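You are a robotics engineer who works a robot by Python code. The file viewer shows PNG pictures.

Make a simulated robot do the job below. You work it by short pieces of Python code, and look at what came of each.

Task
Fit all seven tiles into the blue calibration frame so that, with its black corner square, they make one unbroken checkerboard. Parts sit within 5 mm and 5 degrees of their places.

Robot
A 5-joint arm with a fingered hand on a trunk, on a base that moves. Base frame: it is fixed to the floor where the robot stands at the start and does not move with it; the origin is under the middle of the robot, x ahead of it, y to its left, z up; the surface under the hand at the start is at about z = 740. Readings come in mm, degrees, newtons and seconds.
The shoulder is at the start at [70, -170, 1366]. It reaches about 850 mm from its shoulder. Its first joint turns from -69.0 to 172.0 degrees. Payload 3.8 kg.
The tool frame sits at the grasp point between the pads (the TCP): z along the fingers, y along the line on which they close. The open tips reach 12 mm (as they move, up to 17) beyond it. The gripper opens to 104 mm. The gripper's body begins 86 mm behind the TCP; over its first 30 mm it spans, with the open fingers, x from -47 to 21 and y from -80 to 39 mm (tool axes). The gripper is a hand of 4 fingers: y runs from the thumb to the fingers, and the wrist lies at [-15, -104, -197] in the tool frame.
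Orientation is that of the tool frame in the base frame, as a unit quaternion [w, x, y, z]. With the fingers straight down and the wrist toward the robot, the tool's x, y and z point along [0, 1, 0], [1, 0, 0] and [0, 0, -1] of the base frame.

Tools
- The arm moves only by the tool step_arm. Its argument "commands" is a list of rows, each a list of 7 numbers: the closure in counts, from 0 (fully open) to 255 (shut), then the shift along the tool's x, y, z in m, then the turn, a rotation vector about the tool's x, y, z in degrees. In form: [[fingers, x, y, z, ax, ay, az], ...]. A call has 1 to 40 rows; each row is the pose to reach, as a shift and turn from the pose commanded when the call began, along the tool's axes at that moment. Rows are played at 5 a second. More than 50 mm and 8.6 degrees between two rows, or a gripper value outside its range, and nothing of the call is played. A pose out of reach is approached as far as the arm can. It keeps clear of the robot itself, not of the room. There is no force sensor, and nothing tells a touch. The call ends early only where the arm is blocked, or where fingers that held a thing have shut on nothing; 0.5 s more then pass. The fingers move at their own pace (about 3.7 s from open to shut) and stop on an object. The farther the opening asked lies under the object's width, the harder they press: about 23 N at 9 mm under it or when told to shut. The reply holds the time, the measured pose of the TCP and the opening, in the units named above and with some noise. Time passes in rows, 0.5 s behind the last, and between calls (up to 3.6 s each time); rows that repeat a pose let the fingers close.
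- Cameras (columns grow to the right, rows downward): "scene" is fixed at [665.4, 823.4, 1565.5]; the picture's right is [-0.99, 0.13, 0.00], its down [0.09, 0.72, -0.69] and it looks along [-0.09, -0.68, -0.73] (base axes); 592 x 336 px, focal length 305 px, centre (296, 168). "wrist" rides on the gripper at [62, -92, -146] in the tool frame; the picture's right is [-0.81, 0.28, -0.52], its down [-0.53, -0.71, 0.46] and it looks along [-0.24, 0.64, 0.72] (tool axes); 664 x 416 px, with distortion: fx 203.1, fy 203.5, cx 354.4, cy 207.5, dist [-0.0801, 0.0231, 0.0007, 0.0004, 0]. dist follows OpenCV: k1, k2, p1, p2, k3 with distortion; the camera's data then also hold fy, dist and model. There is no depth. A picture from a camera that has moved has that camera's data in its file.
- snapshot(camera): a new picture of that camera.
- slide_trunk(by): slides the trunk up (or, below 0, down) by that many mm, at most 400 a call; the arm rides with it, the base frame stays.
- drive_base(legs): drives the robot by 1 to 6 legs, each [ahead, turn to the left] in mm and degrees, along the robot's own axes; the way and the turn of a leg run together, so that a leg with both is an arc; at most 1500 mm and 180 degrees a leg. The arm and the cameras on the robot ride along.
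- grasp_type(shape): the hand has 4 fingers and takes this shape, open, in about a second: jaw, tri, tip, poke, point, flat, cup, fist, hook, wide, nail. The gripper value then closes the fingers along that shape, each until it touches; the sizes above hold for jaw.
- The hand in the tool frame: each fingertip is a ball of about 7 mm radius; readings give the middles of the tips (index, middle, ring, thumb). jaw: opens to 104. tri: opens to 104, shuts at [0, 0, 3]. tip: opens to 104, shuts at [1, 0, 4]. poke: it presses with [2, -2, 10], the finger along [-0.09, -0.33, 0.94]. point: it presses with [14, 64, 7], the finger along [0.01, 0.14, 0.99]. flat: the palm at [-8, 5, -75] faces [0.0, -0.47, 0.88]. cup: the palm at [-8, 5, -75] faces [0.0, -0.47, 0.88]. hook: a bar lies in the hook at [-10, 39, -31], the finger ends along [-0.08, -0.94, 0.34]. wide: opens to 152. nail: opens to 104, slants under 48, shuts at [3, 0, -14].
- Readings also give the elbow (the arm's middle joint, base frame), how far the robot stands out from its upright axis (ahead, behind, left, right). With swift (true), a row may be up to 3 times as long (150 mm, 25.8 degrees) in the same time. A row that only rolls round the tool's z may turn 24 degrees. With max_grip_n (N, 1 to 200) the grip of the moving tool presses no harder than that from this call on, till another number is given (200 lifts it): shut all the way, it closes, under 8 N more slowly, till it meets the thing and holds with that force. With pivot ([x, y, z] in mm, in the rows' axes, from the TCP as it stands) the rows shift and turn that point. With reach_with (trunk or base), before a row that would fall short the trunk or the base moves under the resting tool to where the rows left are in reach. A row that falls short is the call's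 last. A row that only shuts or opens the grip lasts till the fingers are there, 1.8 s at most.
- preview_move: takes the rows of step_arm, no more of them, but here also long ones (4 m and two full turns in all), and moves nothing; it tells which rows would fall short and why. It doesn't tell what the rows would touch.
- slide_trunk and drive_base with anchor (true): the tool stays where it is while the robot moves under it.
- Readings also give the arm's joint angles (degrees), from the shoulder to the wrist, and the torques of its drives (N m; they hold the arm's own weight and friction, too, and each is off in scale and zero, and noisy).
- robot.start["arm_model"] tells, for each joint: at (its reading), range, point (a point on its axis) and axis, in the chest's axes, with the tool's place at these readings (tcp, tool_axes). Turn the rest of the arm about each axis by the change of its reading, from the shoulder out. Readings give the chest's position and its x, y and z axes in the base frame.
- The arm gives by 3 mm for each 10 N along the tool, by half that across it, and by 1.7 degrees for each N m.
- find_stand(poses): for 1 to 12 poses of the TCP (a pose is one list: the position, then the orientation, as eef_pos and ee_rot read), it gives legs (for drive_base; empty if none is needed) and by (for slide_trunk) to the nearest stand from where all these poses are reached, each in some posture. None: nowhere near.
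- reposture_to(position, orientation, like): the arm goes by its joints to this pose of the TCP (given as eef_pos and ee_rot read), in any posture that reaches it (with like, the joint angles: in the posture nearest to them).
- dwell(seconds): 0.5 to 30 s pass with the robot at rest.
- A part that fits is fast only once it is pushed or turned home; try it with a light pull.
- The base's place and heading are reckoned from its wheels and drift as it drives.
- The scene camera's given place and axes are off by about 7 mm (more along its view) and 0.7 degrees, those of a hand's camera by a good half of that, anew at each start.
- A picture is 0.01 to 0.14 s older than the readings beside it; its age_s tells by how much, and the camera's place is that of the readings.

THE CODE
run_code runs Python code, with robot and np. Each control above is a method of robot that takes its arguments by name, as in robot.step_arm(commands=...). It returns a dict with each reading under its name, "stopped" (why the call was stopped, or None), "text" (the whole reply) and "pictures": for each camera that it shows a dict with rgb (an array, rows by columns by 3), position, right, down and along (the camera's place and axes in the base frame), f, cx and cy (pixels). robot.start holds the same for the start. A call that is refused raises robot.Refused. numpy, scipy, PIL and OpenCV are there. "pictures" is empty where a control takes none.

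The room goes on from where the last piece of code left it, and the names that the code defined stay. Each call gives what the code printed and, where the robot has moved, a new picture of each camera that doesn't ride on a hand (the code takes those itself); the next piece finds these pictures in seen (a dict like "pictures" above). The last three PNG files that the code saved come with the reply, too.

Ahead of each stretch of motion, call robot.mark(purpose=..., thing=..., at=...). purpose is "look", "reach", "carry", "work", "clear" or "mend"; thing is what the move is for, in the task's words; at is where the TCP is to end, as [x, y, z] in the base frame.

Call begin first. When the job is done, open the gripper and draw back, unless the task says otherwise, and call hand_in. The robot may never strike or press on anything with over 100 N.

Request:
begin()

```text
The code runs in /workdir/runs/start0.
clock: 0.0
eef_pos: [491.7, -346.8, 1027.8]
ee_rot: [0.0, 0.707, 0.708, 0.0]
grip_width: 103.7
shape: jaw
fingertips: [[5.3, 58.2, 2.3], [-11.7, 59.1, 4.6], [-27.7, 59.1, 0.5], [0.1, -58.9, 1.4]]
joint angles: [-53.0, 131.3, 0.0, 113.0, 0.0, -23.0, 131.3]
joint torques: [10.5, 5.33, -0.21, -2.91, -0.07, -0.31, 0.18]
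elbow: [266.2, -427.3, 1475.3]
trunk travel left (down, up): [-818.0, 122.0]
robot x, y, heading: [2.4, 0.5, 0.0]
stands out: [567.0, 272.0, 309.0, 501.0]
chest position: [1.3, -0.2, 1365.2]
chest axes: [[1.0, 0.0, -0.0001], [0.0, 1.0, 0.0002], [0.0001, -0.0002, 1.0]]
at 0 s; pictures: scene
```

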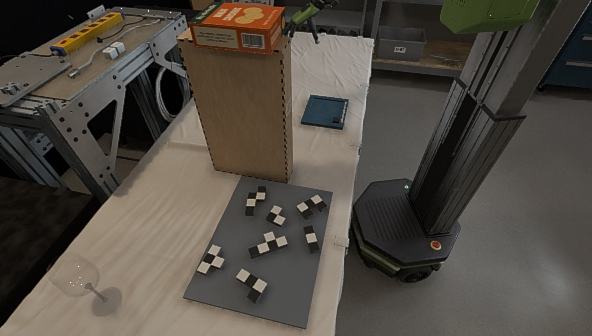

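```python
from PIL import Image
import cv2, json
print({k:v for k,v in robot.start.items() if k not in('pictures',)})
p=robot.start['pictures']
for k,v in p.items(): print(k,{a:b for a,b in v.items() if a!='rgb'})
s=robot.snapshot(camera='scene')
w=robot.snapshot(camera='wrist')
print(w['text'])
sc=s['pictures']['scene']; wr=w['pictures']['wrist']
print({a:b for a,b in wr.items() if a!='rgb'})
Image.fromarray(sc['rgb']).resize((1776,1008),Image.BICUBIC).save('sc.png')
Image.fromarray(wr['rgb']).resize((1328,832),Image.BICUBIC).save('wr.png')
```

```text
{'stopped': None, 'text': 'clock: 0.0\neef_pos: [491.7, -346.8, 1027.8]\nee_rot: [0.0, 0.707, 0.708, 0.0]\ngrip_width: 103.7\nshape: jaw\nfingertips: [[5.3, 58.2, 2.3], [-11.7, 59.1, 4.6], [-27.7, 59.1, 0.5], [0.1, -58.9, 1.4]]\njoint angles: [-53.0, 131.3, 0.0, 113.0, 0.0, -23.0, 131.3]\njoint torques: [10.5, 5.33, -0.21, -2.91, -0.07, -0.31, 0.18]\nelbow: [266.2, -427.3, 1475.3]\ntrunk travel left (down, up): [-818.0, 122.0]\nrobot x, y, heading: [2.4, 0.5, 0.0]\nstands out: [567.0, 272.0, 309.0, 501.0]\nchest position: [1.3, -0.2, 1365.2]\nchest axes: [[1.0, 0.0, -0.0001], [0.0, 1.0, 0.0002], [0.0001, -0.0002, 1.0]]', 'clock': 0.0, 'eef_pos': [491.7, -346.8, 1027.8], 'ee_rot': [0.0, 0.707, 0.708, 0.0], 'grip_width': 103.7, 'shape': 'jaw', 'fingertips': [[5.3, 58.2, 2.3], [-11.7, 59.1, 4.6], [-27.7, 59.1, 0.5], [0.1, -58.9, 1.4]], 'joint angles': [-53.0, 131.3, 0.0, 113.0, 0.0, -23.0, 131.3], 'joint torques': [10.5, 5.33, -0.21, -2.91, -0.07, -0.31, 0.18], 'elbow': [266.2, -427.3, 1475.3], 'trunk travel left (down, up)': [-818.0, 122.0], 'robot x, y, heading': [2.4, 0.5, 0.0], 'stands out': [567.0, 272.0, 309.0, 501.0], 'chest position': [1.3, -0.2, 1365.2], 'chest axes': [[1.0, 0.0, -0.0001], [0.0, 1.0, 0.0002], [0.0001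, -0.0002, 1.0]], 'arm_model': {'at': [-53.01, 131.31, 0.0, 113.04, 0.0, -23.04, 131.29], 'range': [[-66.0, 170.0], [-23.0, 147.0], [0.0, 0.0], [2.0, 144.0], [0.0, 0.0], [-115.0, 115.0], [-172.0, 172.0]], 'point': [[69.9, -100.1, 0.1], [69.9, -169.2, 0.1], [123.6, -245.7, 40.6], [266.8, -424.3, 111.4], [319.7, -418.1, 32.2], [386.6, -361.5, -139.5], [419.7, -361.5, -183.4]], 'axis': [[0.0, -1.0, 0.0002], [-0.6017, 0.0002, 0.7987], [0.0, 0.0, 0.0], [0.5999, 0.6602, 0.4518], [0.0, 0.0, 0.0], [0.5999, 0.6602, 0.4518], [0.6017, -0.0002, -0.7987]], 'slides': [False, False, False, False, False, False, False], 'tcp': [491.0, -346.5, -336.8], 'tool_axes': [[-0.0002, 1.0, -0.0004], [1.0, 0.0002, -0.0001], [-0.0001, -0.0004, -1.0]]}}
scene {'position': array([ 665.4,  823.4, 1565.5]), 'right': array([-0.9916,  0.1296,  0.    ]), 'down': array([ 0.0943,  0.7211, -0.6863]), 'along': array([-0.089 , -0.6805, -0.7273]), 'f': 305.2, 'cx': 296.0, 'cy': 168.0, 'age_s': 0.104}
wrist {'position': array([ 398. , -285. , 1175.2]), 'right': array([ 0.2767, -0.8106,  0.5161]), 'down': array([-0.7127, -0.5333, -0.4556]), 'along': array([ 0.6446, -0.2418, -0.7253]), 'f': 203.1, 'cx': 354.4, 'cy': 207.5, 'fy': 203.5, 'dist': array([-0.0801,  0.0231,  0.0007,  0.0004,  0.    ]), 'model': 'radial', 'age_s': 0.025}
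taken
{'position': array([ 398. , -285. , 1175.2]), 'right': array([ 0.2767, -0.8106,  0.5161]), 'down': array([-0.7127, -0.5333, -0.4556]), 'along': array([ 0.6446, -0.2418, -0.7253]), 'f': 203.1, 'cx': 354.4, 'cy': 207.5, 'fy': 203.5, 'dist': array([-0.0801,  0.0231,  0.0007,  0.0004,  0.    ]), 'model': 'radial', 'age_s': 0.025}
at 0 s; pictures: sc.png, wr.png
```

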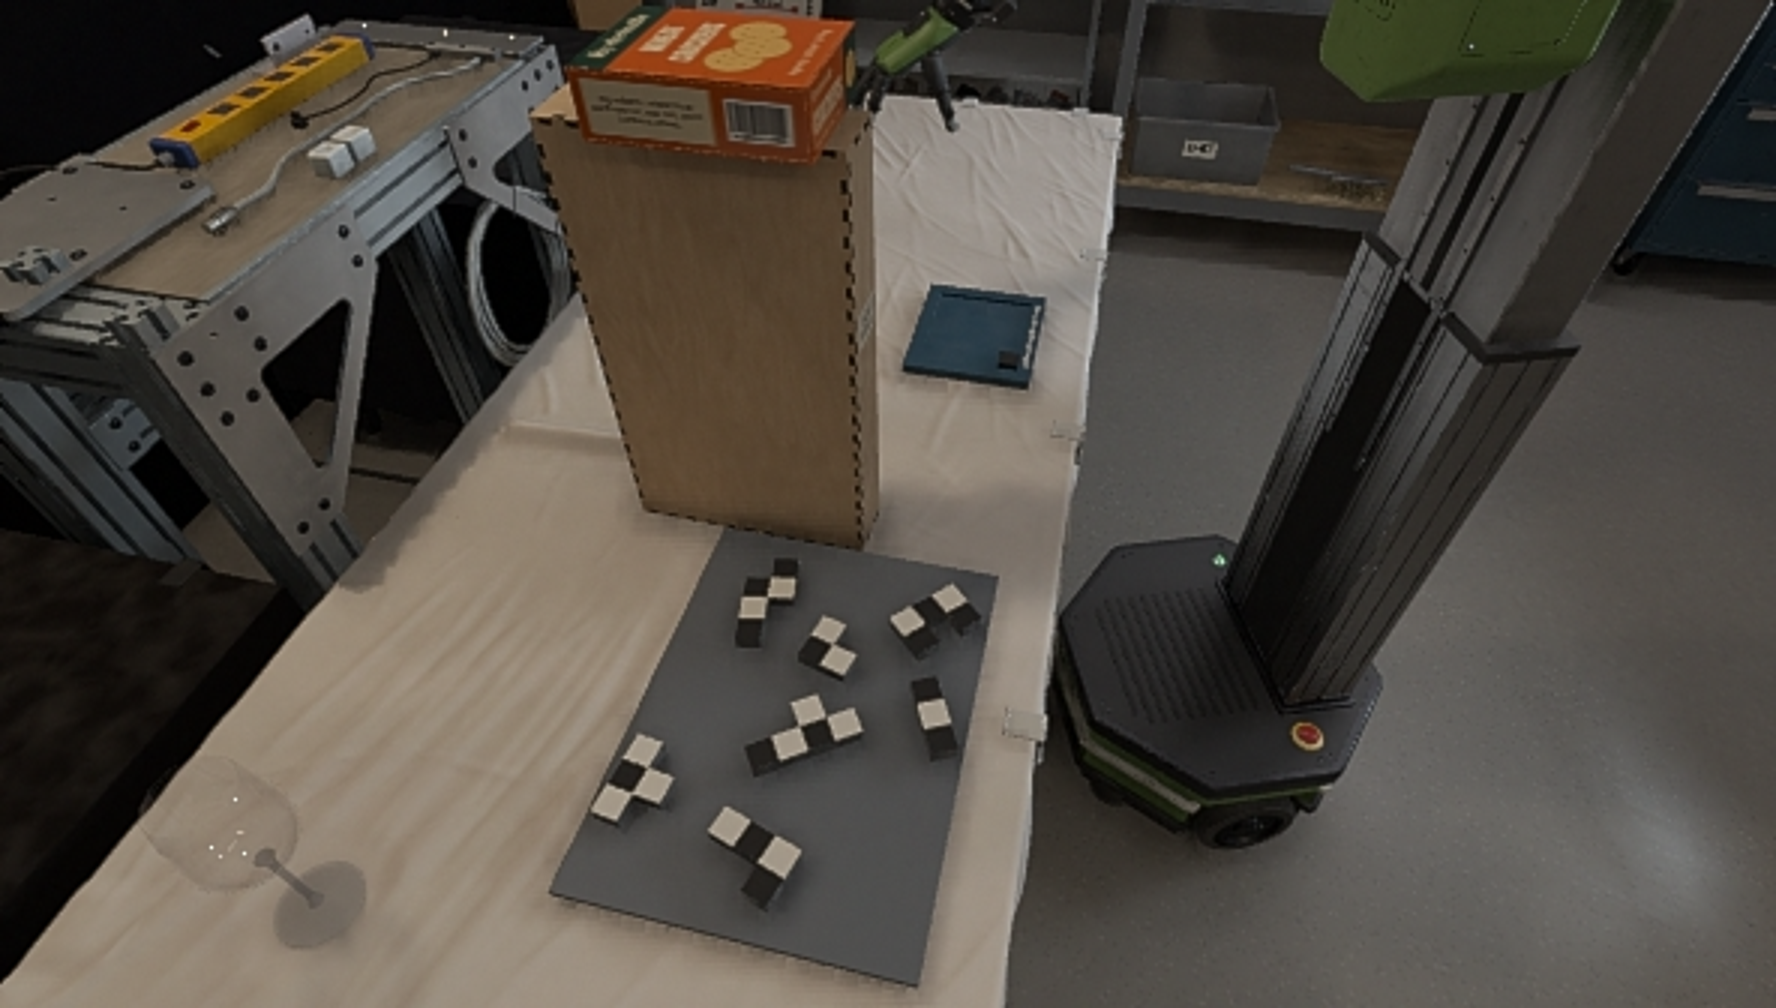

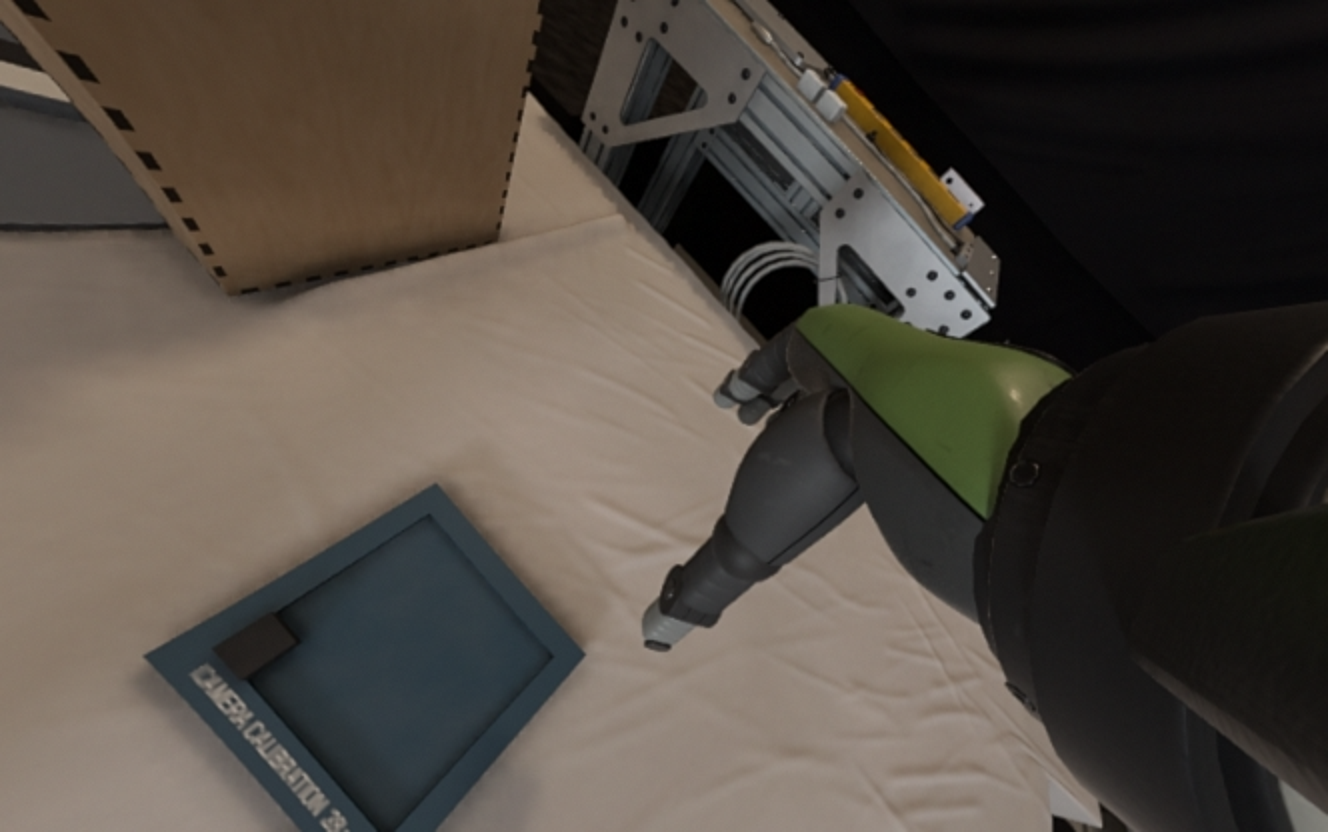

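```python
from scipy.spatial.transform import Rotation as Rot
def snap(cam,n=6):
    ims=[];cs=[]
    for i in range(n):
        c=robot.snapshot(camera=cam)['pictures'][cam]; ims.append(c['rgb'].astype(np.float32)); cs.append(c)
    c=dict(cs[-1]); c['rgb']=np.mean(ims,0)
    for k in('position','right','down','along'): c[k]=np.mean([x[k] for x in cs],0)
    return c
def proj(c,P):
    P=np.asarray(P,float); d=P-c['position']
    z=d@c['along']; x=d@c['right']/z; y=d@c['down']/z
    if 'dist' in c:
        k1,k2,p1,p2,k3=c['dist']; r2=x*x+y*y; g=1+k1*r2+k2*r2**2+k3*r2**3
        x,y=x*g+2*p1*x*y+p2*(r2+2*x*x), y*g+p1*(r2+2*y*y)+2*p2*x*y
    u=c['cx']+c['f']*x; v=c['cy']+c.get('fy',c['f'])*y
    u=np.where(z>0,u,-1e4)
    return np.stack([u,v],-1)
def ray(c,uv):
    uv=np.asarray(uv,float)
    xd=(uv[...,0]-c['cx'])/c['f']; yd=(uv[...,1]-c['cy'])/c.get('fy',c['f']); x,y=xd.copy(),yd.copy()
    if 'dist' in c:
        k1,k2,p1,p2,k3=c['dist']
        for i in range(40):
            r2=x*x+y*y; g=1+k1*r2+k2*r2**2+k3*r2**3
            x,y=(xd-2*p1*x*y-p2*(r2+2*x*x))/g,(yd-p1*(r2+2*y*y)-2*p2*x*y)/g
    return x[...,None]*c['right']+y[...,None]*c['down']+c['along']
def back(c,uv,z):
    d=ray(c,uv); t=(z-c['position'][2])/d[...,2]
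    return c['position']+d*t[...,None]
def ortho(c,x0,x1,y0,y1,z,s=3,gain=1.0,grid=0):
    # picture: up=+x, left=+y
    xs=x1-(np.arange(int((x1-x0)*s))+.5)/s; ys=y1-(np.arange(int((y1-y0)*s))+.5)/s
    X,Y=np.meshgrid(xs,ys,indexing='ij'); uv=proj(c,np.stack([X,Y,np.full_like(X,z)],-1)).astype(np.float32)
    im=cv2.remap(c['rgb'].astype(np.float32),uv[...,0]-PO,uv[...,1]-PO,cv2.INTER_CUBIC)
    im=np.clip(im*gain,0,255).astype(np.uint8).copy()
    if grid:
        for x in np.arange(np.ceil(x0/grid)*grid,x1,grid):
            r=int((x1-x)*s); cv2.line(im,(0,r),(12,r),(255,255,0),1); cv2.putText(im,'%d'%x,(14,r+4),0,.4,(255,255,0),1)
            for y in np.arange(np.ceil(y0/grid)*grid,y1,grid):
                cv2.circle(im,(int((y1-y)*s),r),1,(255,0,0),-1)
        for y in np.arange(np.ceil(y0/grid)*grid,y1,grid):
            r=int((y1-y)*s); cv2.line(im,(r,0),(r,12),(255,255,0),1); cv2.putText(im,'%d'%y,(r-12,24),0,.4,(255,255,0),1)
    return im
PO=0.5
def save(im,n): Image.fromarray(np.clip(im,0,255).astype(np.uint8)).save(n)
def crop(c,u0,v0,u1,v1,s=6,gain=1):
    return np.clip(cv2.resize(c['rgb'][v0:v1,u0:u1].astype(np.float32),None,fx=s,fy=s,interpolation=cv2.INTER_CUBIC)*gain,0,255).astype(np.uint8)
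S0=snap('scene',12); W0=snap('wrist',12)
save(ortho(S0,380,880,0,620,755,2,1.5,50),'o1.png')
save(ortho(W0,330,630,-500,-200,750,3,1.8,50),'o2.png')
save(crop(S0,175,170,345,335,6,1.5),'o3.png')
print(robot.snapshot(camera='scene')['text'])
```

```text
taken
at 0 s; pictures: o1.png, o2.png, o3.png
```

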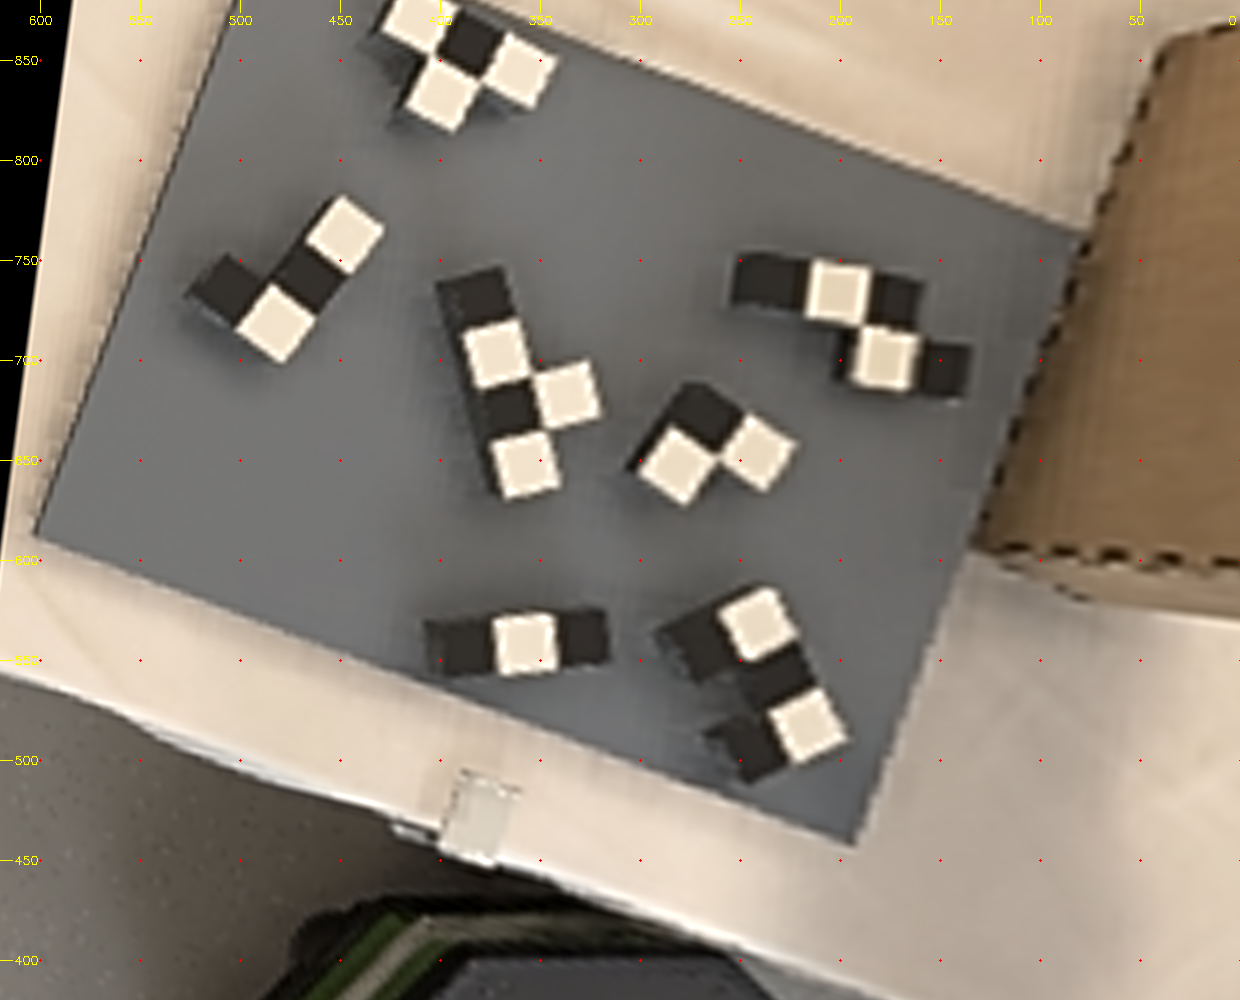

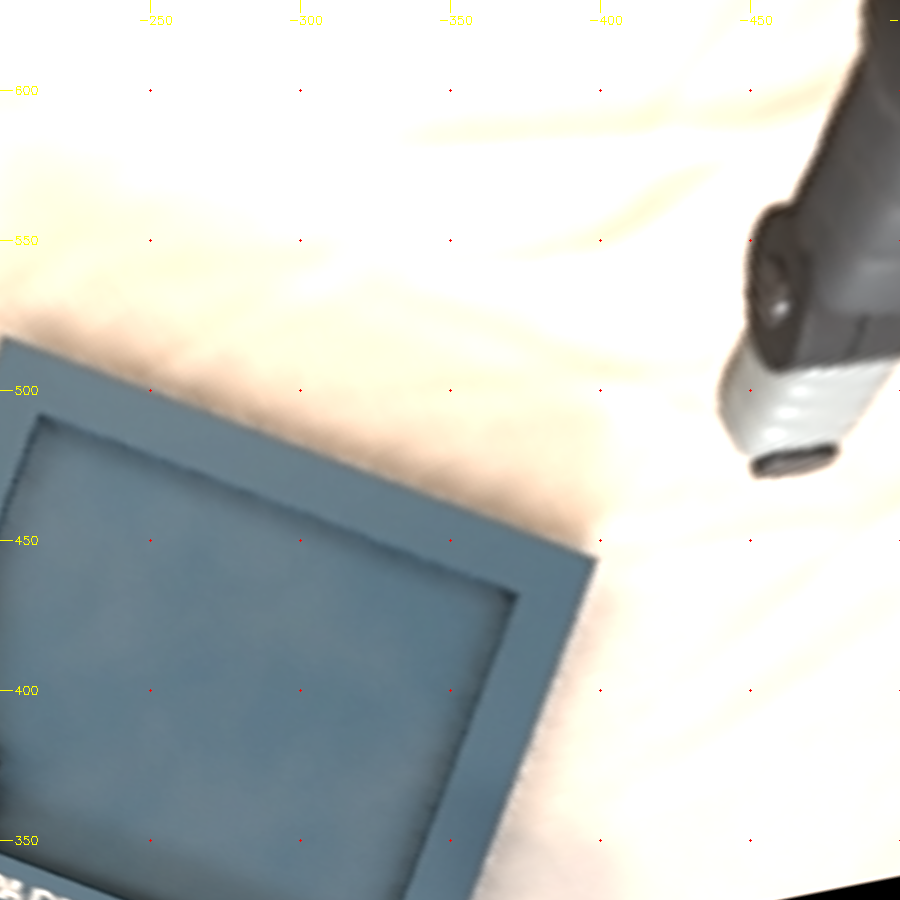

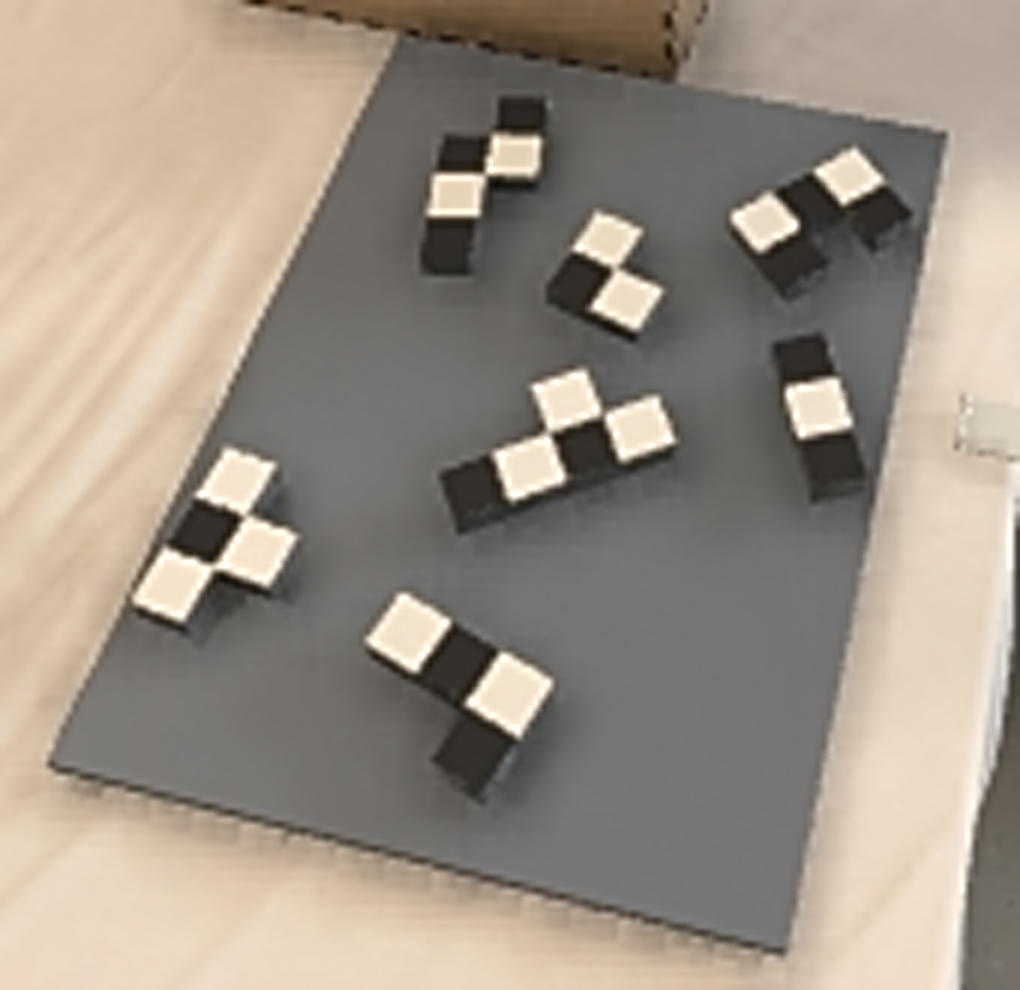

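```python
save(ortho(W0,230,550,-430,-110,755,3,1.8,50),'o1.png')
save(ortho(S0,230,550,-430,-110,755,3,1.8,50),'o2.png')
save(ortho(S0,-400,1300,-1000,700,740,0.7,1.5,100),'o3.png')
```

```text
at 0 s; pictures: o1.png, o2.png, o3.png
```

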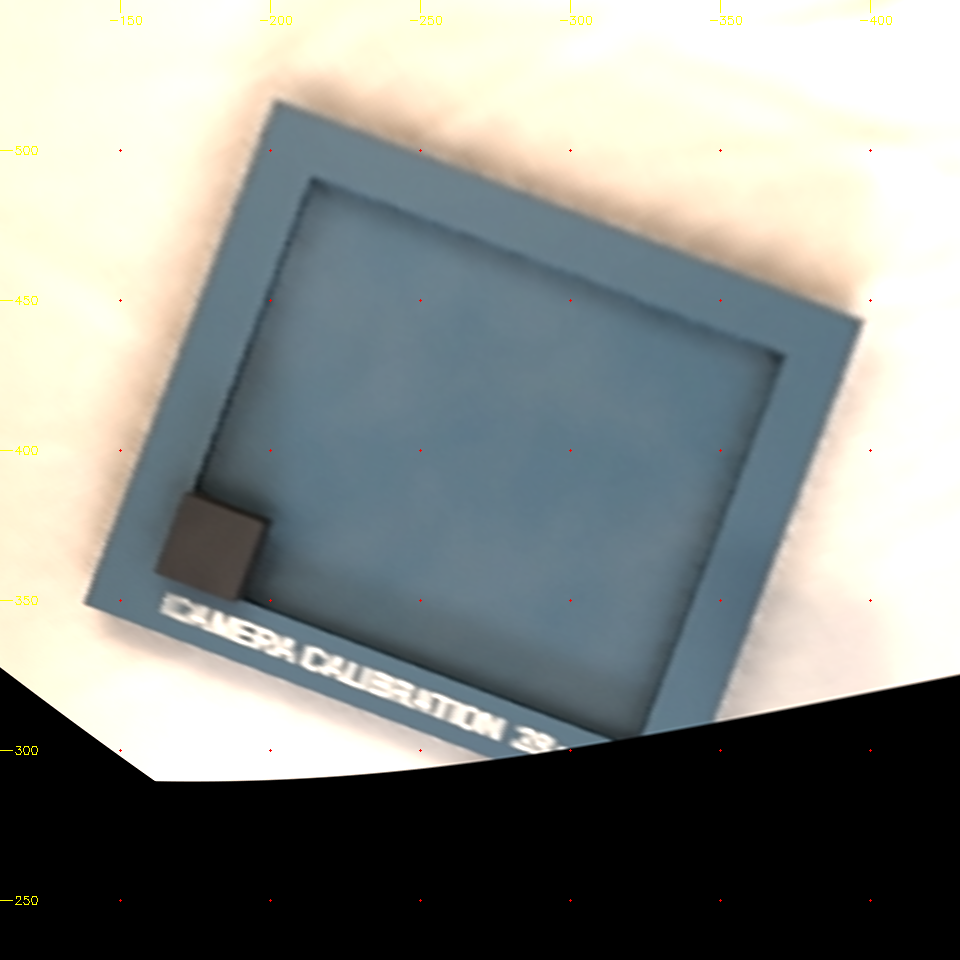

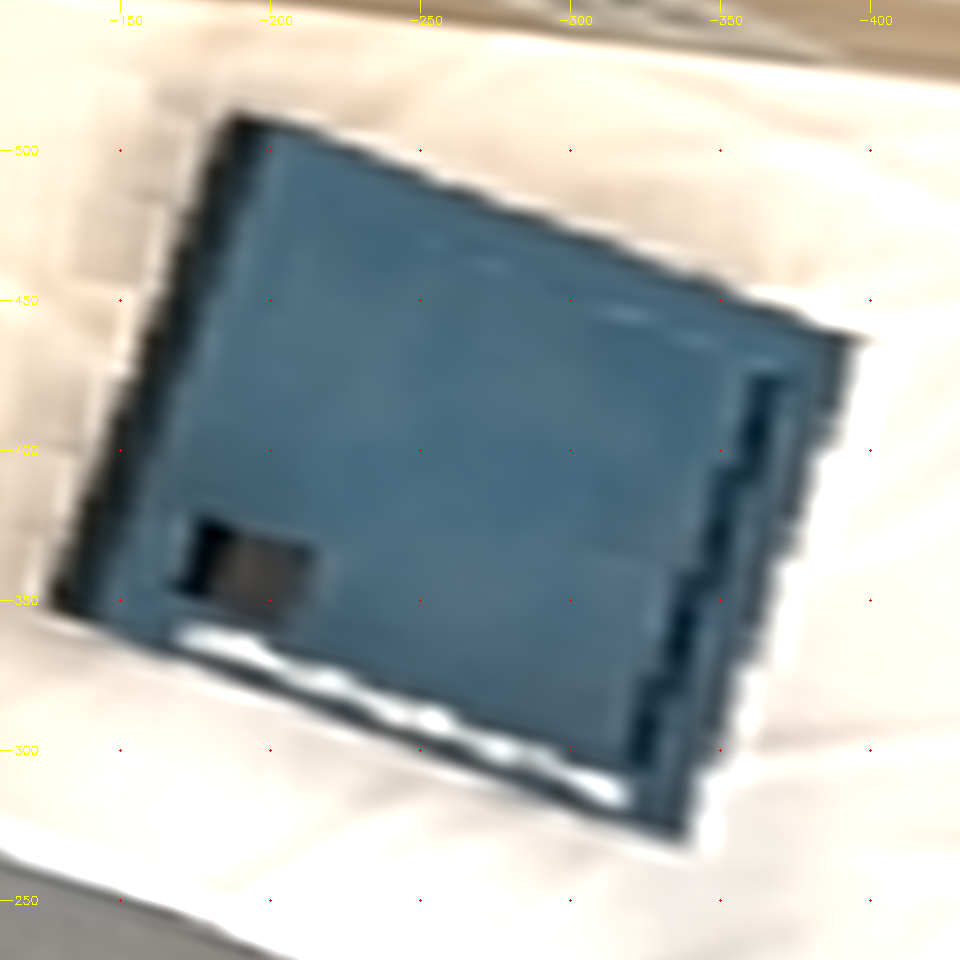

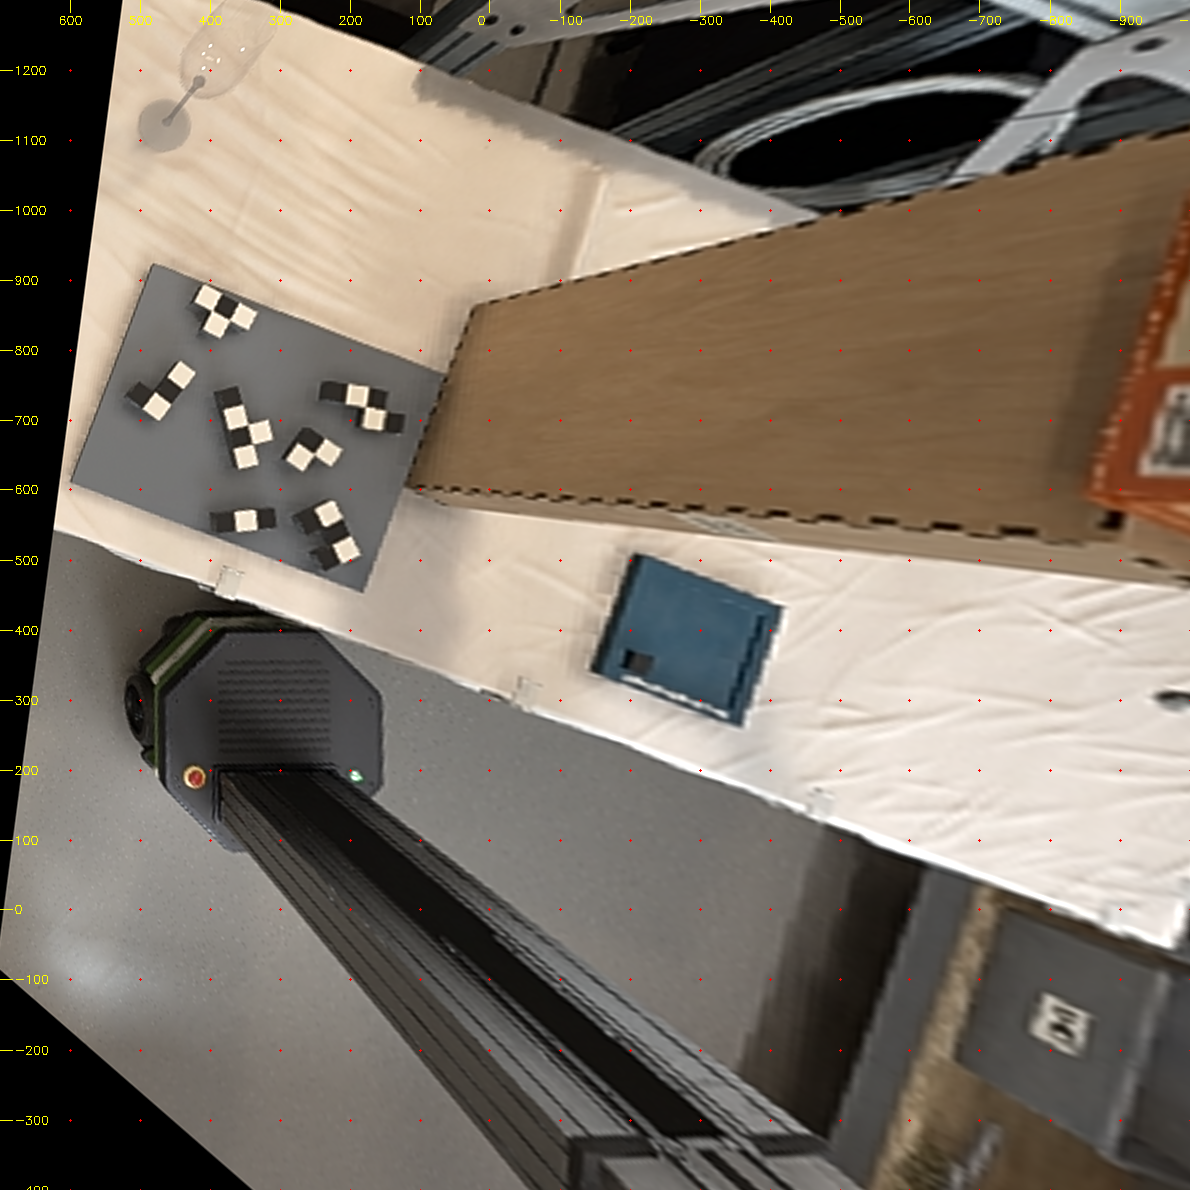

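```python
px={'T':[('W',420,15),('B',470,42),('W',520,70),('W',442,95)],
'L':[('W',345,233),('B',310,278),('W',275,323),('B',228,288)],
'Y':[('B',478,298),('W',496,353),('B',511,409),('W',526,465),('W',567,395)],
'N':[('B',780,285),('W',838,292),('B',895,300),('W',886,358),('B',943,367)],
'V':[('W',678,466),('B',711,418),('W',759,452)],
'I':[('B',468,648),('W',526,643),('B',583,638)],
'U':[('W',758,623),('B',783,675),('W',808,727),('B',756,752),('B',706,648)]}
def R2(a): a=np.radians(a); return np.array([[np.cos(a),-np.sin(a)],[np.sin(a),np.cos(a)]])
tiles={}
for k,v in px.items():
    P=np.array([[880-r/2,620-c/2] for _,c,r in v]); d=P[1]-P[0]; a=np.degrees(np.arctan2(d[1],d[0]))
    C=np.round((P-P[0])@R2(a)/28.8).astype(int)
    tiles[k]=dict(cells=C,col=[x[0] for x in v],pose=np.array([*P[0],a])); print(k,C.tolist(),tiles[k]['col'],tiles[k]['pose'].round(1))
# board: i along u (0..4, away from the robot), j along v (0..5, to the left); black corner at (0,5)
pl={}
for k,t in tiles.items():
    L=[];seen_=set()
    for r in range(4):
        C=np.round(t['cells']@R2(90*r).T).astype(int)
        for i in range(5):
            for j in range(6):
                D=C+[i,j]
                if D.min()<0 or D[:,0].max()>4 or D[:,1].max()>5: continue
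                s=frozenset(map(tuple,D))
                if (0,5) in s or s in seen_: continue
                if all((('B' if (a+b)%2==1 else 'W')==c) for (a,b),c in zip(D,t['col'])): L.append((r,i,j,s)); seen_.add(s)
    pl[k]=L
sols=[]
def rec(ks,used,cur):
    if not ks: sols.append(dict(cur)); return
    for p in pl[ks[0]]:
        if not(p[3]&used): rec(ks[1:],used|p[3],cur+[(ks[0],p)])
rec(list('UYNTLVI'),frozenset(),[])
print(len(sols))
for s in sols:
    g=[['#']*6 for _ in range(5)]
    for k,p in s.items():
        for a,b in p[3]: g[4-a][5-b]=k
    print('\n'.join(' '.join(r) for r in g))
    print({k:(p[:3],round((90*p[0]-20.7-tiles[k]['pose'][2]+180)%360-180)) for k,p in s.items()});print()
save(crop(W0,60,230,310,416,5,2),'o1.png')
save(crop(W0,0,0,300,170,4,2),'o2.png')
save(crop(S0,165,0,365,195,5,1.7),'o3.png')
```

```text
T [[0, 0], [1, 0], [2, 0], [1, -1]] ['W', 'B', 'W', 'W'] [ 872.5  410.  -118.4]
L [[0, 0], [1, 0], [2, 0], [2, -1]] ['W', 'B', 'W', 'B'] [763.5 447.5 142.1]
Y [[0, 0], [1, 0], [2, 0], [3, 0], [2, 1]] ['B', 'W', 'B', 'W', 'W'] [ 731.   381.  -161.9]
N [[0, 0], [1, 0], [2, 0], [2, -1], [3, -1]] ['B', 'W', 'B', 'W', 'B'] [737.5 230.  -96.9]
V [[0, 0], [1, 0], [1, -1]] ['W', 'B', 'W'] [647.  281.  -34.5]
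I [[0, 0], [1, 0], [2, 0]] ['B', 'W', 'B'] [556.  386.  -85.1]
U [[0, 0], [1, 0], [2, 0], [2, -1], [0, -1]] ['W', 'B', 'W', 'B', 'B'] [ 568.5  241.  -154.3]
1
N N N T T T
L L N N T I
L Y Y Y Y I
L U Y U V I
# U U U V V
{'U': ((1, 0, 2), -136), 'Y': ((1, 2, 1), -129), 'N': ((3, 4, 5), -14), 'T': ((3, 4, 2), 8), 'L': ((0, 1, 5), -163), 'V': ((1, 0, 0), 104), 'I': ((0, 1, 0), 64)}
at 0 s; pictures: o1.png, o2.png, o3.png
```

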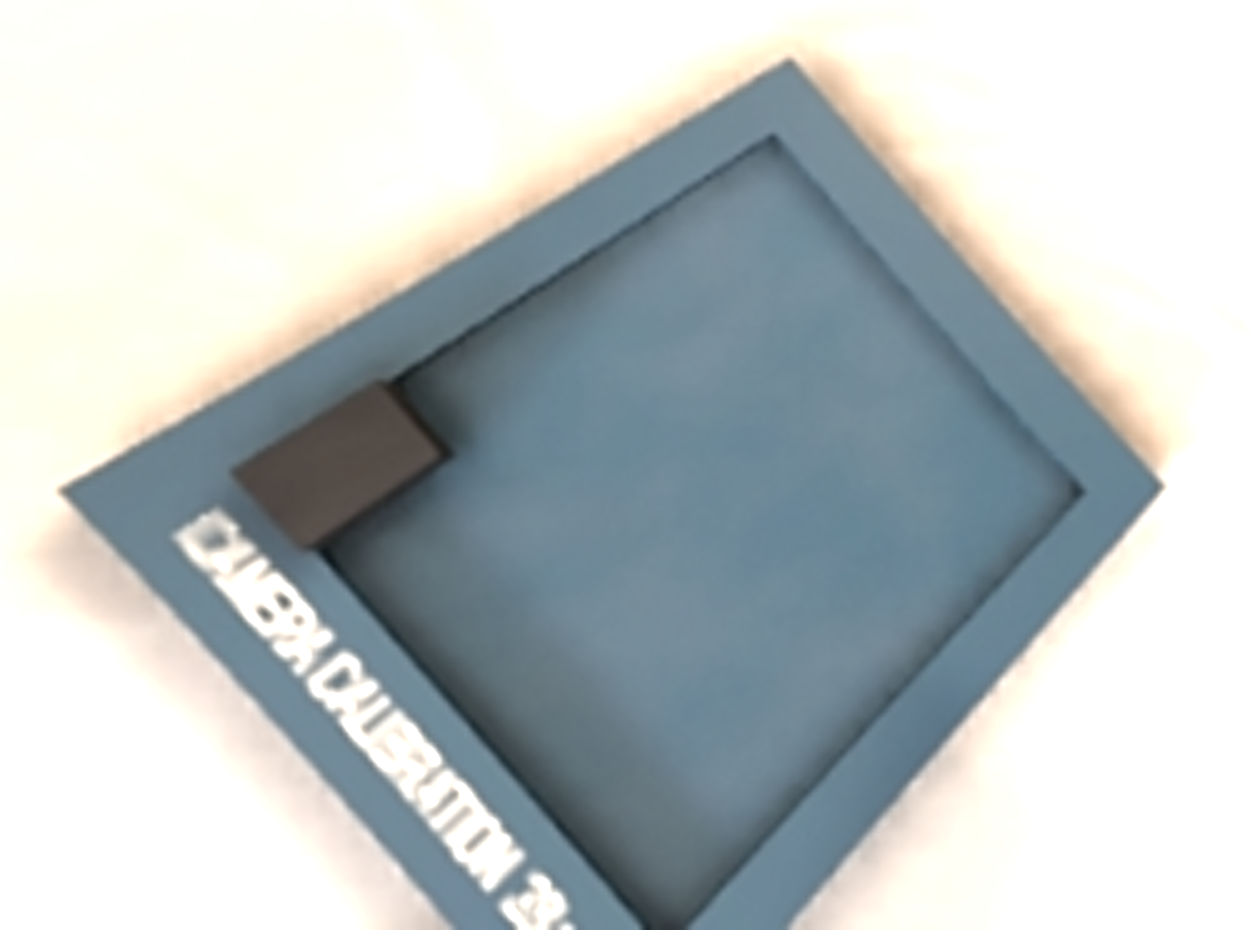

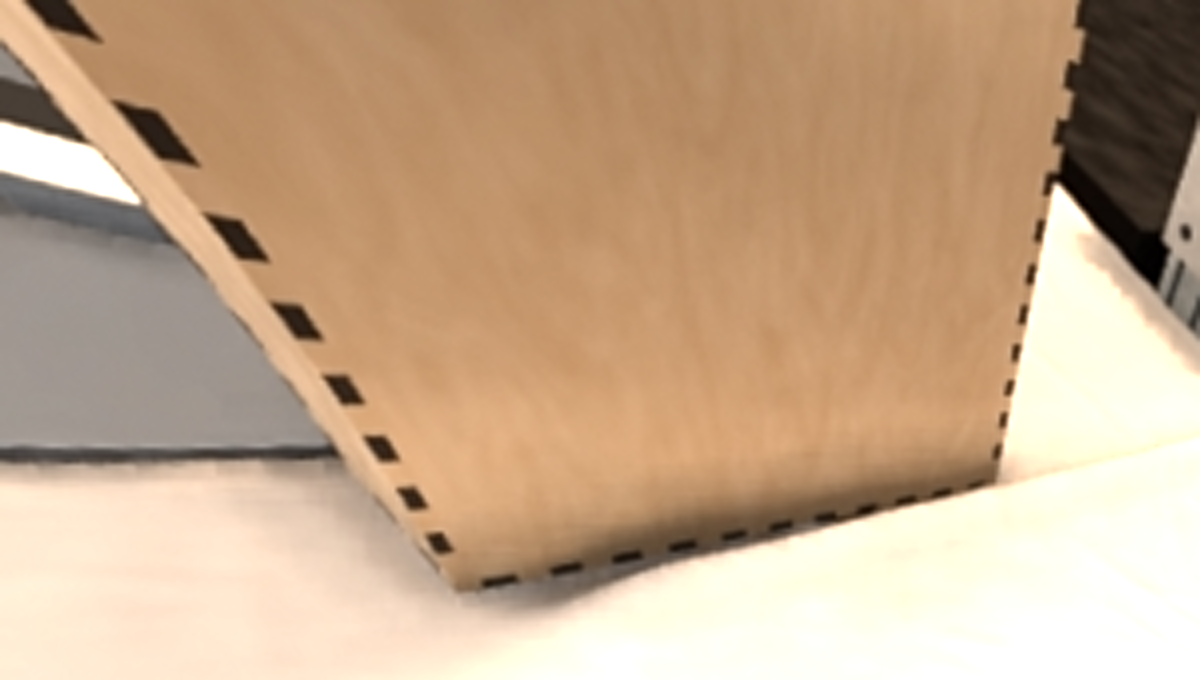

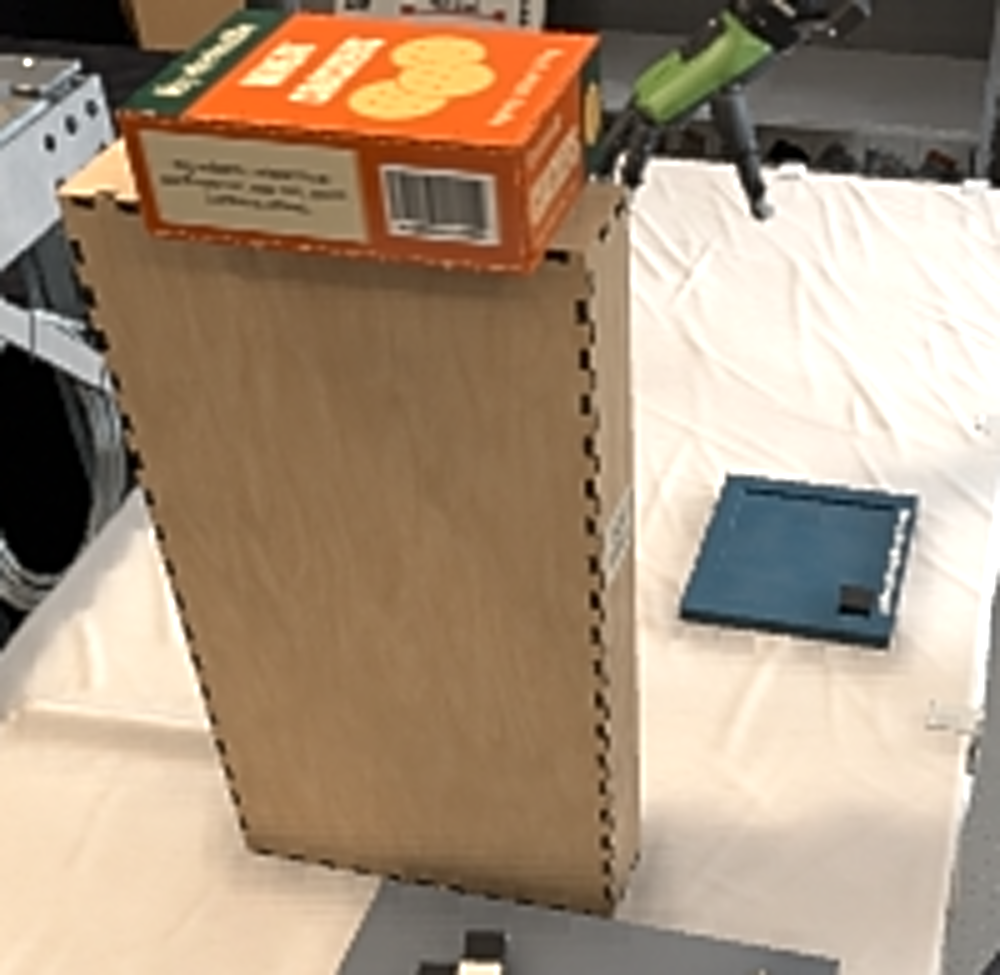

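```python
TA=-20.7
def uv(P): return np.asarray(P)[...,:2]@R2(TA)
def xy(Q): return np.asarray(Q)[...,:2]@R2(TA).T
for n,p in dict(nl=(612,913),fl=(248,850),nr=(640,862)).items():
    P=back(S0,np.array(p)/5+[165,0],740); print(n,P.round(),uv(P).round())
for n,p in dict(nr=(457,590),fr=(997,483)).items():
    P=back(W0,np.array(p)/4,740); print(n,P.round(),uv(P).round())
for n,p in dict(nl=(585,255),fl=(58,192),nr=(628,185),cr_nl=(530,272),cr_fl=(150,235),cr_tnl=(525,150),cr_tnr=(600,35),cr_tfl=(118,110)).items():
    print(n,[(z,uv(back(S0,np.array(p)/5+[165,0],z)).round().tolist()) for z in(1200,1220,1240,1280,1300)])
am=robot.start['arm_model']
JI=[0,1,3,5,6]
q0=np.array(am['at'])[JI]; JP=np.array(am['point'])[JI]; JA=np.array(am['axis'])[JI]; JA/=np.linalg.norm(JA,axis=1)[:,None]
JR=np.array(am['range'])[JI]; TCP0=np.array(am['tcp']); RT0=np.array(am['tool_axes']).T
def rotm(a,t):
    K=np.array([[0,-a[2],a[1]],[a[2],0,-a[0]],[-a[1],a[0],0]]); return np.eye(3)+np.sin(t)*K+(1-np.cos(t))*K@K
def fk(q):
    R=np.eye(3);t=np.zeros(3);pts=[]
    for i in range(5):
        pts.append(R@JP[i]+t)
        Ri=rotm(JA[i],np.radians(q[i]-q0[i])); t=R@(JP[i]-Ri@JP[i])+t; R=R@Ri
    return R@TCP0+t,R@RT0,np.array(pts)
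np.set_printoptions(suppress=True,precision=2,linewidth=160)
print(fk(np.zeros(5)))
print(RT0.T@(JP[3]-TCP0),RT0.T@(JP[4]-TCP0),RT0.T@JA[4])
```

```text
nl [604. 118. 740.] [523. 324.]
fl [864.  22. 740.] [800. 326.]
nr [578.  72. 740.] [516. 271.]
nr [581.  53. 740.] [525. 255.]
fr [839. -52. 740.] [803. 248.]
nl [(1200, [541.0, 274.0]), (1220, [529.0, 314.0]), (1240, [518.0, 354.0]), (1280, [495.0, 434.0]), (1300, [483.0, 474.0])]
fl [(1200, [842.0, 268.0]), (1220, [814.0, 309.0]), (1240, [786.0, 349.0]), (1280, [730.0, 430.0]), (1300, [702.0, 470.0])]
nr [(1200, [539.0, 188.0]), (1220, [528.0, 233.0]), (1240, [516.0, 277.0]), (1280, [494.0, 367.0]), (1300, [482.0, 412.0])]
cr_nl [(1200, [563.0, 298.0]), (1220, [550.0, 337.0]), (1240, [538.0, 376.0]), (1280, [512.0, 453.0]), (1300, [500.0, 492.0])]
cr_fl [(1200, [769.0, 305.0]), (1220, [745.0, 343.0]), (1240, [721.0, 381.0]), (1280, [674.0, 458.0]), (1300, [650.0, 496.0])]
cr_tnl [(1200, [608.0, 156.0]), (1220, [593.0, 203.0]), (1240, [578.0, 249.0]), (1280, [547.0, 342.0]), (1300, [532.0, 389.0])]
cr_tnr [(1200, [612.0, -28.0]), (1220, [597.0, 28.0]), (1240, [581.0, 85.0]), (1280, [550.0, 198.0]), (1300, [535.0, 254.0])]
cr_tfl [(1200, [862.0, 157.0]), (1220, [833.0, 204.0]), (1240, [804.0, 250.0]), (1280, [746.0, 343.0]), (1300, [717.0, 389.0])]
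(array([  34.62, -154.32, -843.44]), array([[ 0. ,  0.8, -0.6],
       [ 1. , -0. , -0. ],
       [-0. , -0.6, -0.8]]), array([[  69.9 , -100.1 ,    0.1 ],
       [  69.91, -169.2 ,    0.11],
       [  99.56, -169.27, -339.53],
       [  69.96, -169.3 , -623.03],
       [  69.96, -169.34, -678.01]]))
[ -15.06 -104.42 -197.28] [ -15.05  -71.32 -153.39] [-0.   0.6  0.8]
at 0 s; pictures: none, as the robot has not moved
```

```python
def axes_at(q):
    R=np.eye(3);A=[]
    for i in range(5):
        A.append(R@JA[i]); R=R@rotm(JA[i],np.radians(q[i]-q0[i]))
    return np.array(A)
print(axes_at(np.zeros(5)))
SH=np.array([69.9,-169.2,0.1]); WT=np.array([-15.06,-104.42,-197.28]); AT=RT0.T@JA[4]
RZ0=fk(np.zeros(5))[1]
def Rz(a): a=np.radians(a); return np.array([[np.cos(a),-np.sin(a),0],[np.sin(a),np.cos(a),0],[0,0,1]])
RD=np.array([[0,1,0],[1,0,0],[0,0,-1.]]).T
def Rtool(psi,lean=0): return Rz(psi)@RD@rotm([0,1,0],np.radians(lean))
L1=np.hypot(29.65,339.64);L2=np.hypot(29.6,283.5);D1=np.arctan2(29.65,339.64);D2=np.arctan2(29.6,283.5)
def _arm(W,br):
    r=np.linalg.norm(W,axis=-1); c=(r*r-L1*L1-L2*L2)/(2*L1*L2)
    with np.errstate(invalid='ignore'):
        q4=np.arccos(c)+D1+D2
        wx=29.65+L2*np.sin(q4-D2); wz=339.64+L2*np.cos(q4-D2)
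        q2=np.arcsin(-W[...,1]/wz)
    if br: q2=np.pi-q2
    q1=np.arctan2(W[...,0],-W[...,2])-np.arctan2(wx,wz*np.cos(q2))
    n=np.stack([np.sin(q2)*np.sin(q1),np.cos(q2),-np.sin(q2)*np.cos(q1)],-1)
    return q1,q2,q4,n
HS=np.arange(950,1490,6.)
def ik(p,R,base):
    Rb=Rz(base[2]); p=Rb.T@(np.array(p)-[base[0],base[1],0]); R=Rb.T@R
    W0_=p+R@WT-SH; a=R@AT; out=[]
    for br in(0,1):
        W=W0_-HS[:,None]*[0,0,1]; f=_arm(W,br)[3]@a
        for i in np.where(f[:-1]*f[1:]<0)[0]:
            h=HS[i]+6*f[i]/(f[i]-f[i+1]); q1,q2,q4,n=_arm(W0_-[0,0,h],br)
            M=rotm([0,-1,0],q1)@rotm([-1,0,0],q2)@rotm([0,-1,0],q4); al=M.T@a
            q6=np.arctan2(al[0],-al[2]); M=M@rotm([0,-1,0],q6); X=M.T@R@RZ0.T; q7=-np.arctan2(X[1,0],X[0,0])
            q=np.degrees([q1,q2,q4,q6,q7]); m=min((q-JR[:,0]).min(),(JR[:,1]-q).min())
            if m>0: out.append((q,h,m,np.degrees(f[i+1]-f[i])/6))
    return out
print(ik([491.7,-346.8,1027.8],Rtool(0),[1.3,0,0]))
import matplotlib; matplotlib.use('Agg')
```

```text
[[ 0. -1.  0.]
 [-1.  0. -0.]
 [-0. -1.  0.]
 [-0. -1.  0.]
 [ 0. -0. -1.]]
[(array([-53.  , 131.12, 113.08, -23.08, 131.11]), np.float64(1365.0323305589259), np.float64(12.99605306064391), np.float64(-0.17200585708663277))]
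Traceback (most recent call last):
  File "code6", line 38, in <module>
    import matplotlib; matplotlib.use('Agg')
    ^^^^^^^^^^^^^^^^^
ModuleNotFoundError: No module named 'matplotlib'
at 0 s; pictures: none, as the robot has not moved
```

```python
im=np.full((1100,1300,3),255,np.uint8)
for x in range(-200,801,100):
    for y in range(-800,401,100):
        c=np.array([450-y,850-x]); cv2.circle(im,tuple(int(t) for t in c),2,(0,0,0),-1)
        for psi in range(-180,180,10):
            for q,h,m,s in ik([x,y,770],Rtool(psi),[0,0,0]):
                ez=fk(q)[2][2,2]+h
                if ez<900 or m<3: continue
                e=c+(44 if q[1]<90 else 30)*np.array([-np.sin(np.radians(psi)),-np.cos(np.radians(psi))])
                cv2.line(im,tuple(int(t) for t in c),tuple(int(t) for t in e),(255,0,0) if h>1440 else (0,150,0) if h>1200 else (0,0,255),1)
    cv2.putText(im,str(x),(0,850-x-20),0,.4,(0,0,0))
for y in range(-800,401,100): cv2.putText(im,str(y),(450-y,12),0,.4,(0,0,0))
save(im,'o1.png')
def quat(R): x=Rot.from_matrix(R).as_quat(); return [x[3],x[0],x[1],x[2]]
def q2R(q): return Rot.from_quat([q[1],q[2],q[3],q[0]]).as_matrix()
for rows in ([[0,0,0,0.02,0,0,0]],[[0,0,0,0.05,0,0,0]],[[0,0,0,0.1,0,0,0]],[[0,0,0,0.2,0,0,0]],[[0,0,0,0,0,0,10]],[[0,0,0,0,0,0,30]],[[0,0,0,0,0,0,-30]]):
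    print(rows,robot.preview_move(commands=rows)['text'])
save(crop(S0,330,0,592,300,4,2),'o2.png')
```

```text
[[0, 0, 0, 0.02, 0, 0, 0]] would fall short: row 1 (row 1: the arm can't take that pose from this posture; short by 18.0 mm and 0.0 degrees; no clear posture reaches the last pose from here; it does with the tool turned by [-21.0, -21.0, 0.0] degrees about the base axes; with reach_with the robot looks for a place from which the rows are in reach)
fingertips at the last pose, as now bent (base frame): [[549.0, -341.0, 1006.0], [550.0, -358.0, 1005.0], [550.0, -375.0, 1009.0], [432.0, -347.0, 1007.0]]
[[0, 0, 0, 0.05, 0, 0, 0]] would fall short: row 1 (row 1: the arm can't take that pose from this posture; short by 48.0 mm and 0.0 degrees; the last pose is in reach with the trunk moved by -50.0 mm; with reach_with the robot looks for a place from which the rows are in reach)
fingertips at the last pose, as now bent (base frame): [[549.0, -341.0, 976.0], [550.0, -358.0, 975.0], [550.0, -375.0, 979.0], [432.0, -347.0, 977.0]]
[[0, 0, 0, 0.1, 0, 0, 0]] would fall short: row 1 (row 1: the arm can't take that pose from this posture; short by 98.0 mm and 0.0 degrees; the last pose is in reach with the trunk moved by -100.0 mm; with reach_with the robot looks for a place from which the rows are in reach)
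fingertips at the last pose, as now bent (base frame): [[549.0, -341.0, 926.0], [550.0, -358.0, 925.0], [550.0, -375.0, 929.0], [432.0, -347.0, 927.0]]
[[0, 0, 0, 0.2, 0, 0, 0]] would fall short: row 1 (row 1: the arm can't take that pose from this posture; short by 198.0 mm and 0.0 degrees; the last pose is in reach with the trunk moved by -200.0 mm; with reach_with the robot looks for a place from which the rows are in reach)
fingertips at the last pose, as now bent (base frame): [[549.0, -341.0, 826.0], [550.0, -358.0, 825.0], [550.0, -375.0, 829.0], [432.0, -347.0, 827.0]]
[[0, 0, 0, 0, 0, 0, 10]] would fall short: row 1 (row 1: the arm can't take that pose from this posture; short by 3.0 mm and 7.0 degrees; no clear posture reaches the last pose from here; it does with the tool turned by [-17.0, 25.0, 0.0] degrees about the base axes; with reach_with the robot looks for a place from which the rows are in reach)
fingertips at the last pose, as now bent (base frame): [[549.0, -351.0, 1026.0], [547.0, -368.0, 1025.0], [544.0, -385.0, 1029.0], [433.0, -337.0, 1027.0]]
[[0, 0, 0, 0, 0, 0, 30]] would fall short: row 1 (row 1: the arm can't take that pose from this posture; short by 1.0 mm and 28.0 degrees; no clear posture reaches the last pose from here; it does with the tool turned by [4.0, -14.0, 0.0] degrees about the base axes; with reach_with the robot looks for a place from which the rows are in reach)
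fingertips at the last pose, as now bent (base frame): [[544.0, -371.0, 1026.0], [537.0, -386.0, 1025.0], [528.0, -401.0, 1029.0], [440.0, -317.0, 1027.0]]
[[0, 0, 0, 0, 0, 0, -30]] would fall short: row 1 (row 1: the arm can't take that pose from this posture; short by 1.0 mm and 28.0 degrees; no clear posture reaches the last pose from here; it does with the base -100.0 mm ahead and 0.0 to the left and the trunk moved by -300.0; with reach_with the robot looks for a place from which the rows are in reach)
fingertips at the last pose, as now bent (base frame): [[538.0, -313.0, 1026.0], [548.0, -327.0, 1025.0], [556.0, -342.0, 1029.0], [440.0, -376.0, 1027.0]]
at 0 s; pictures: scene, o1.png, o2.png
```

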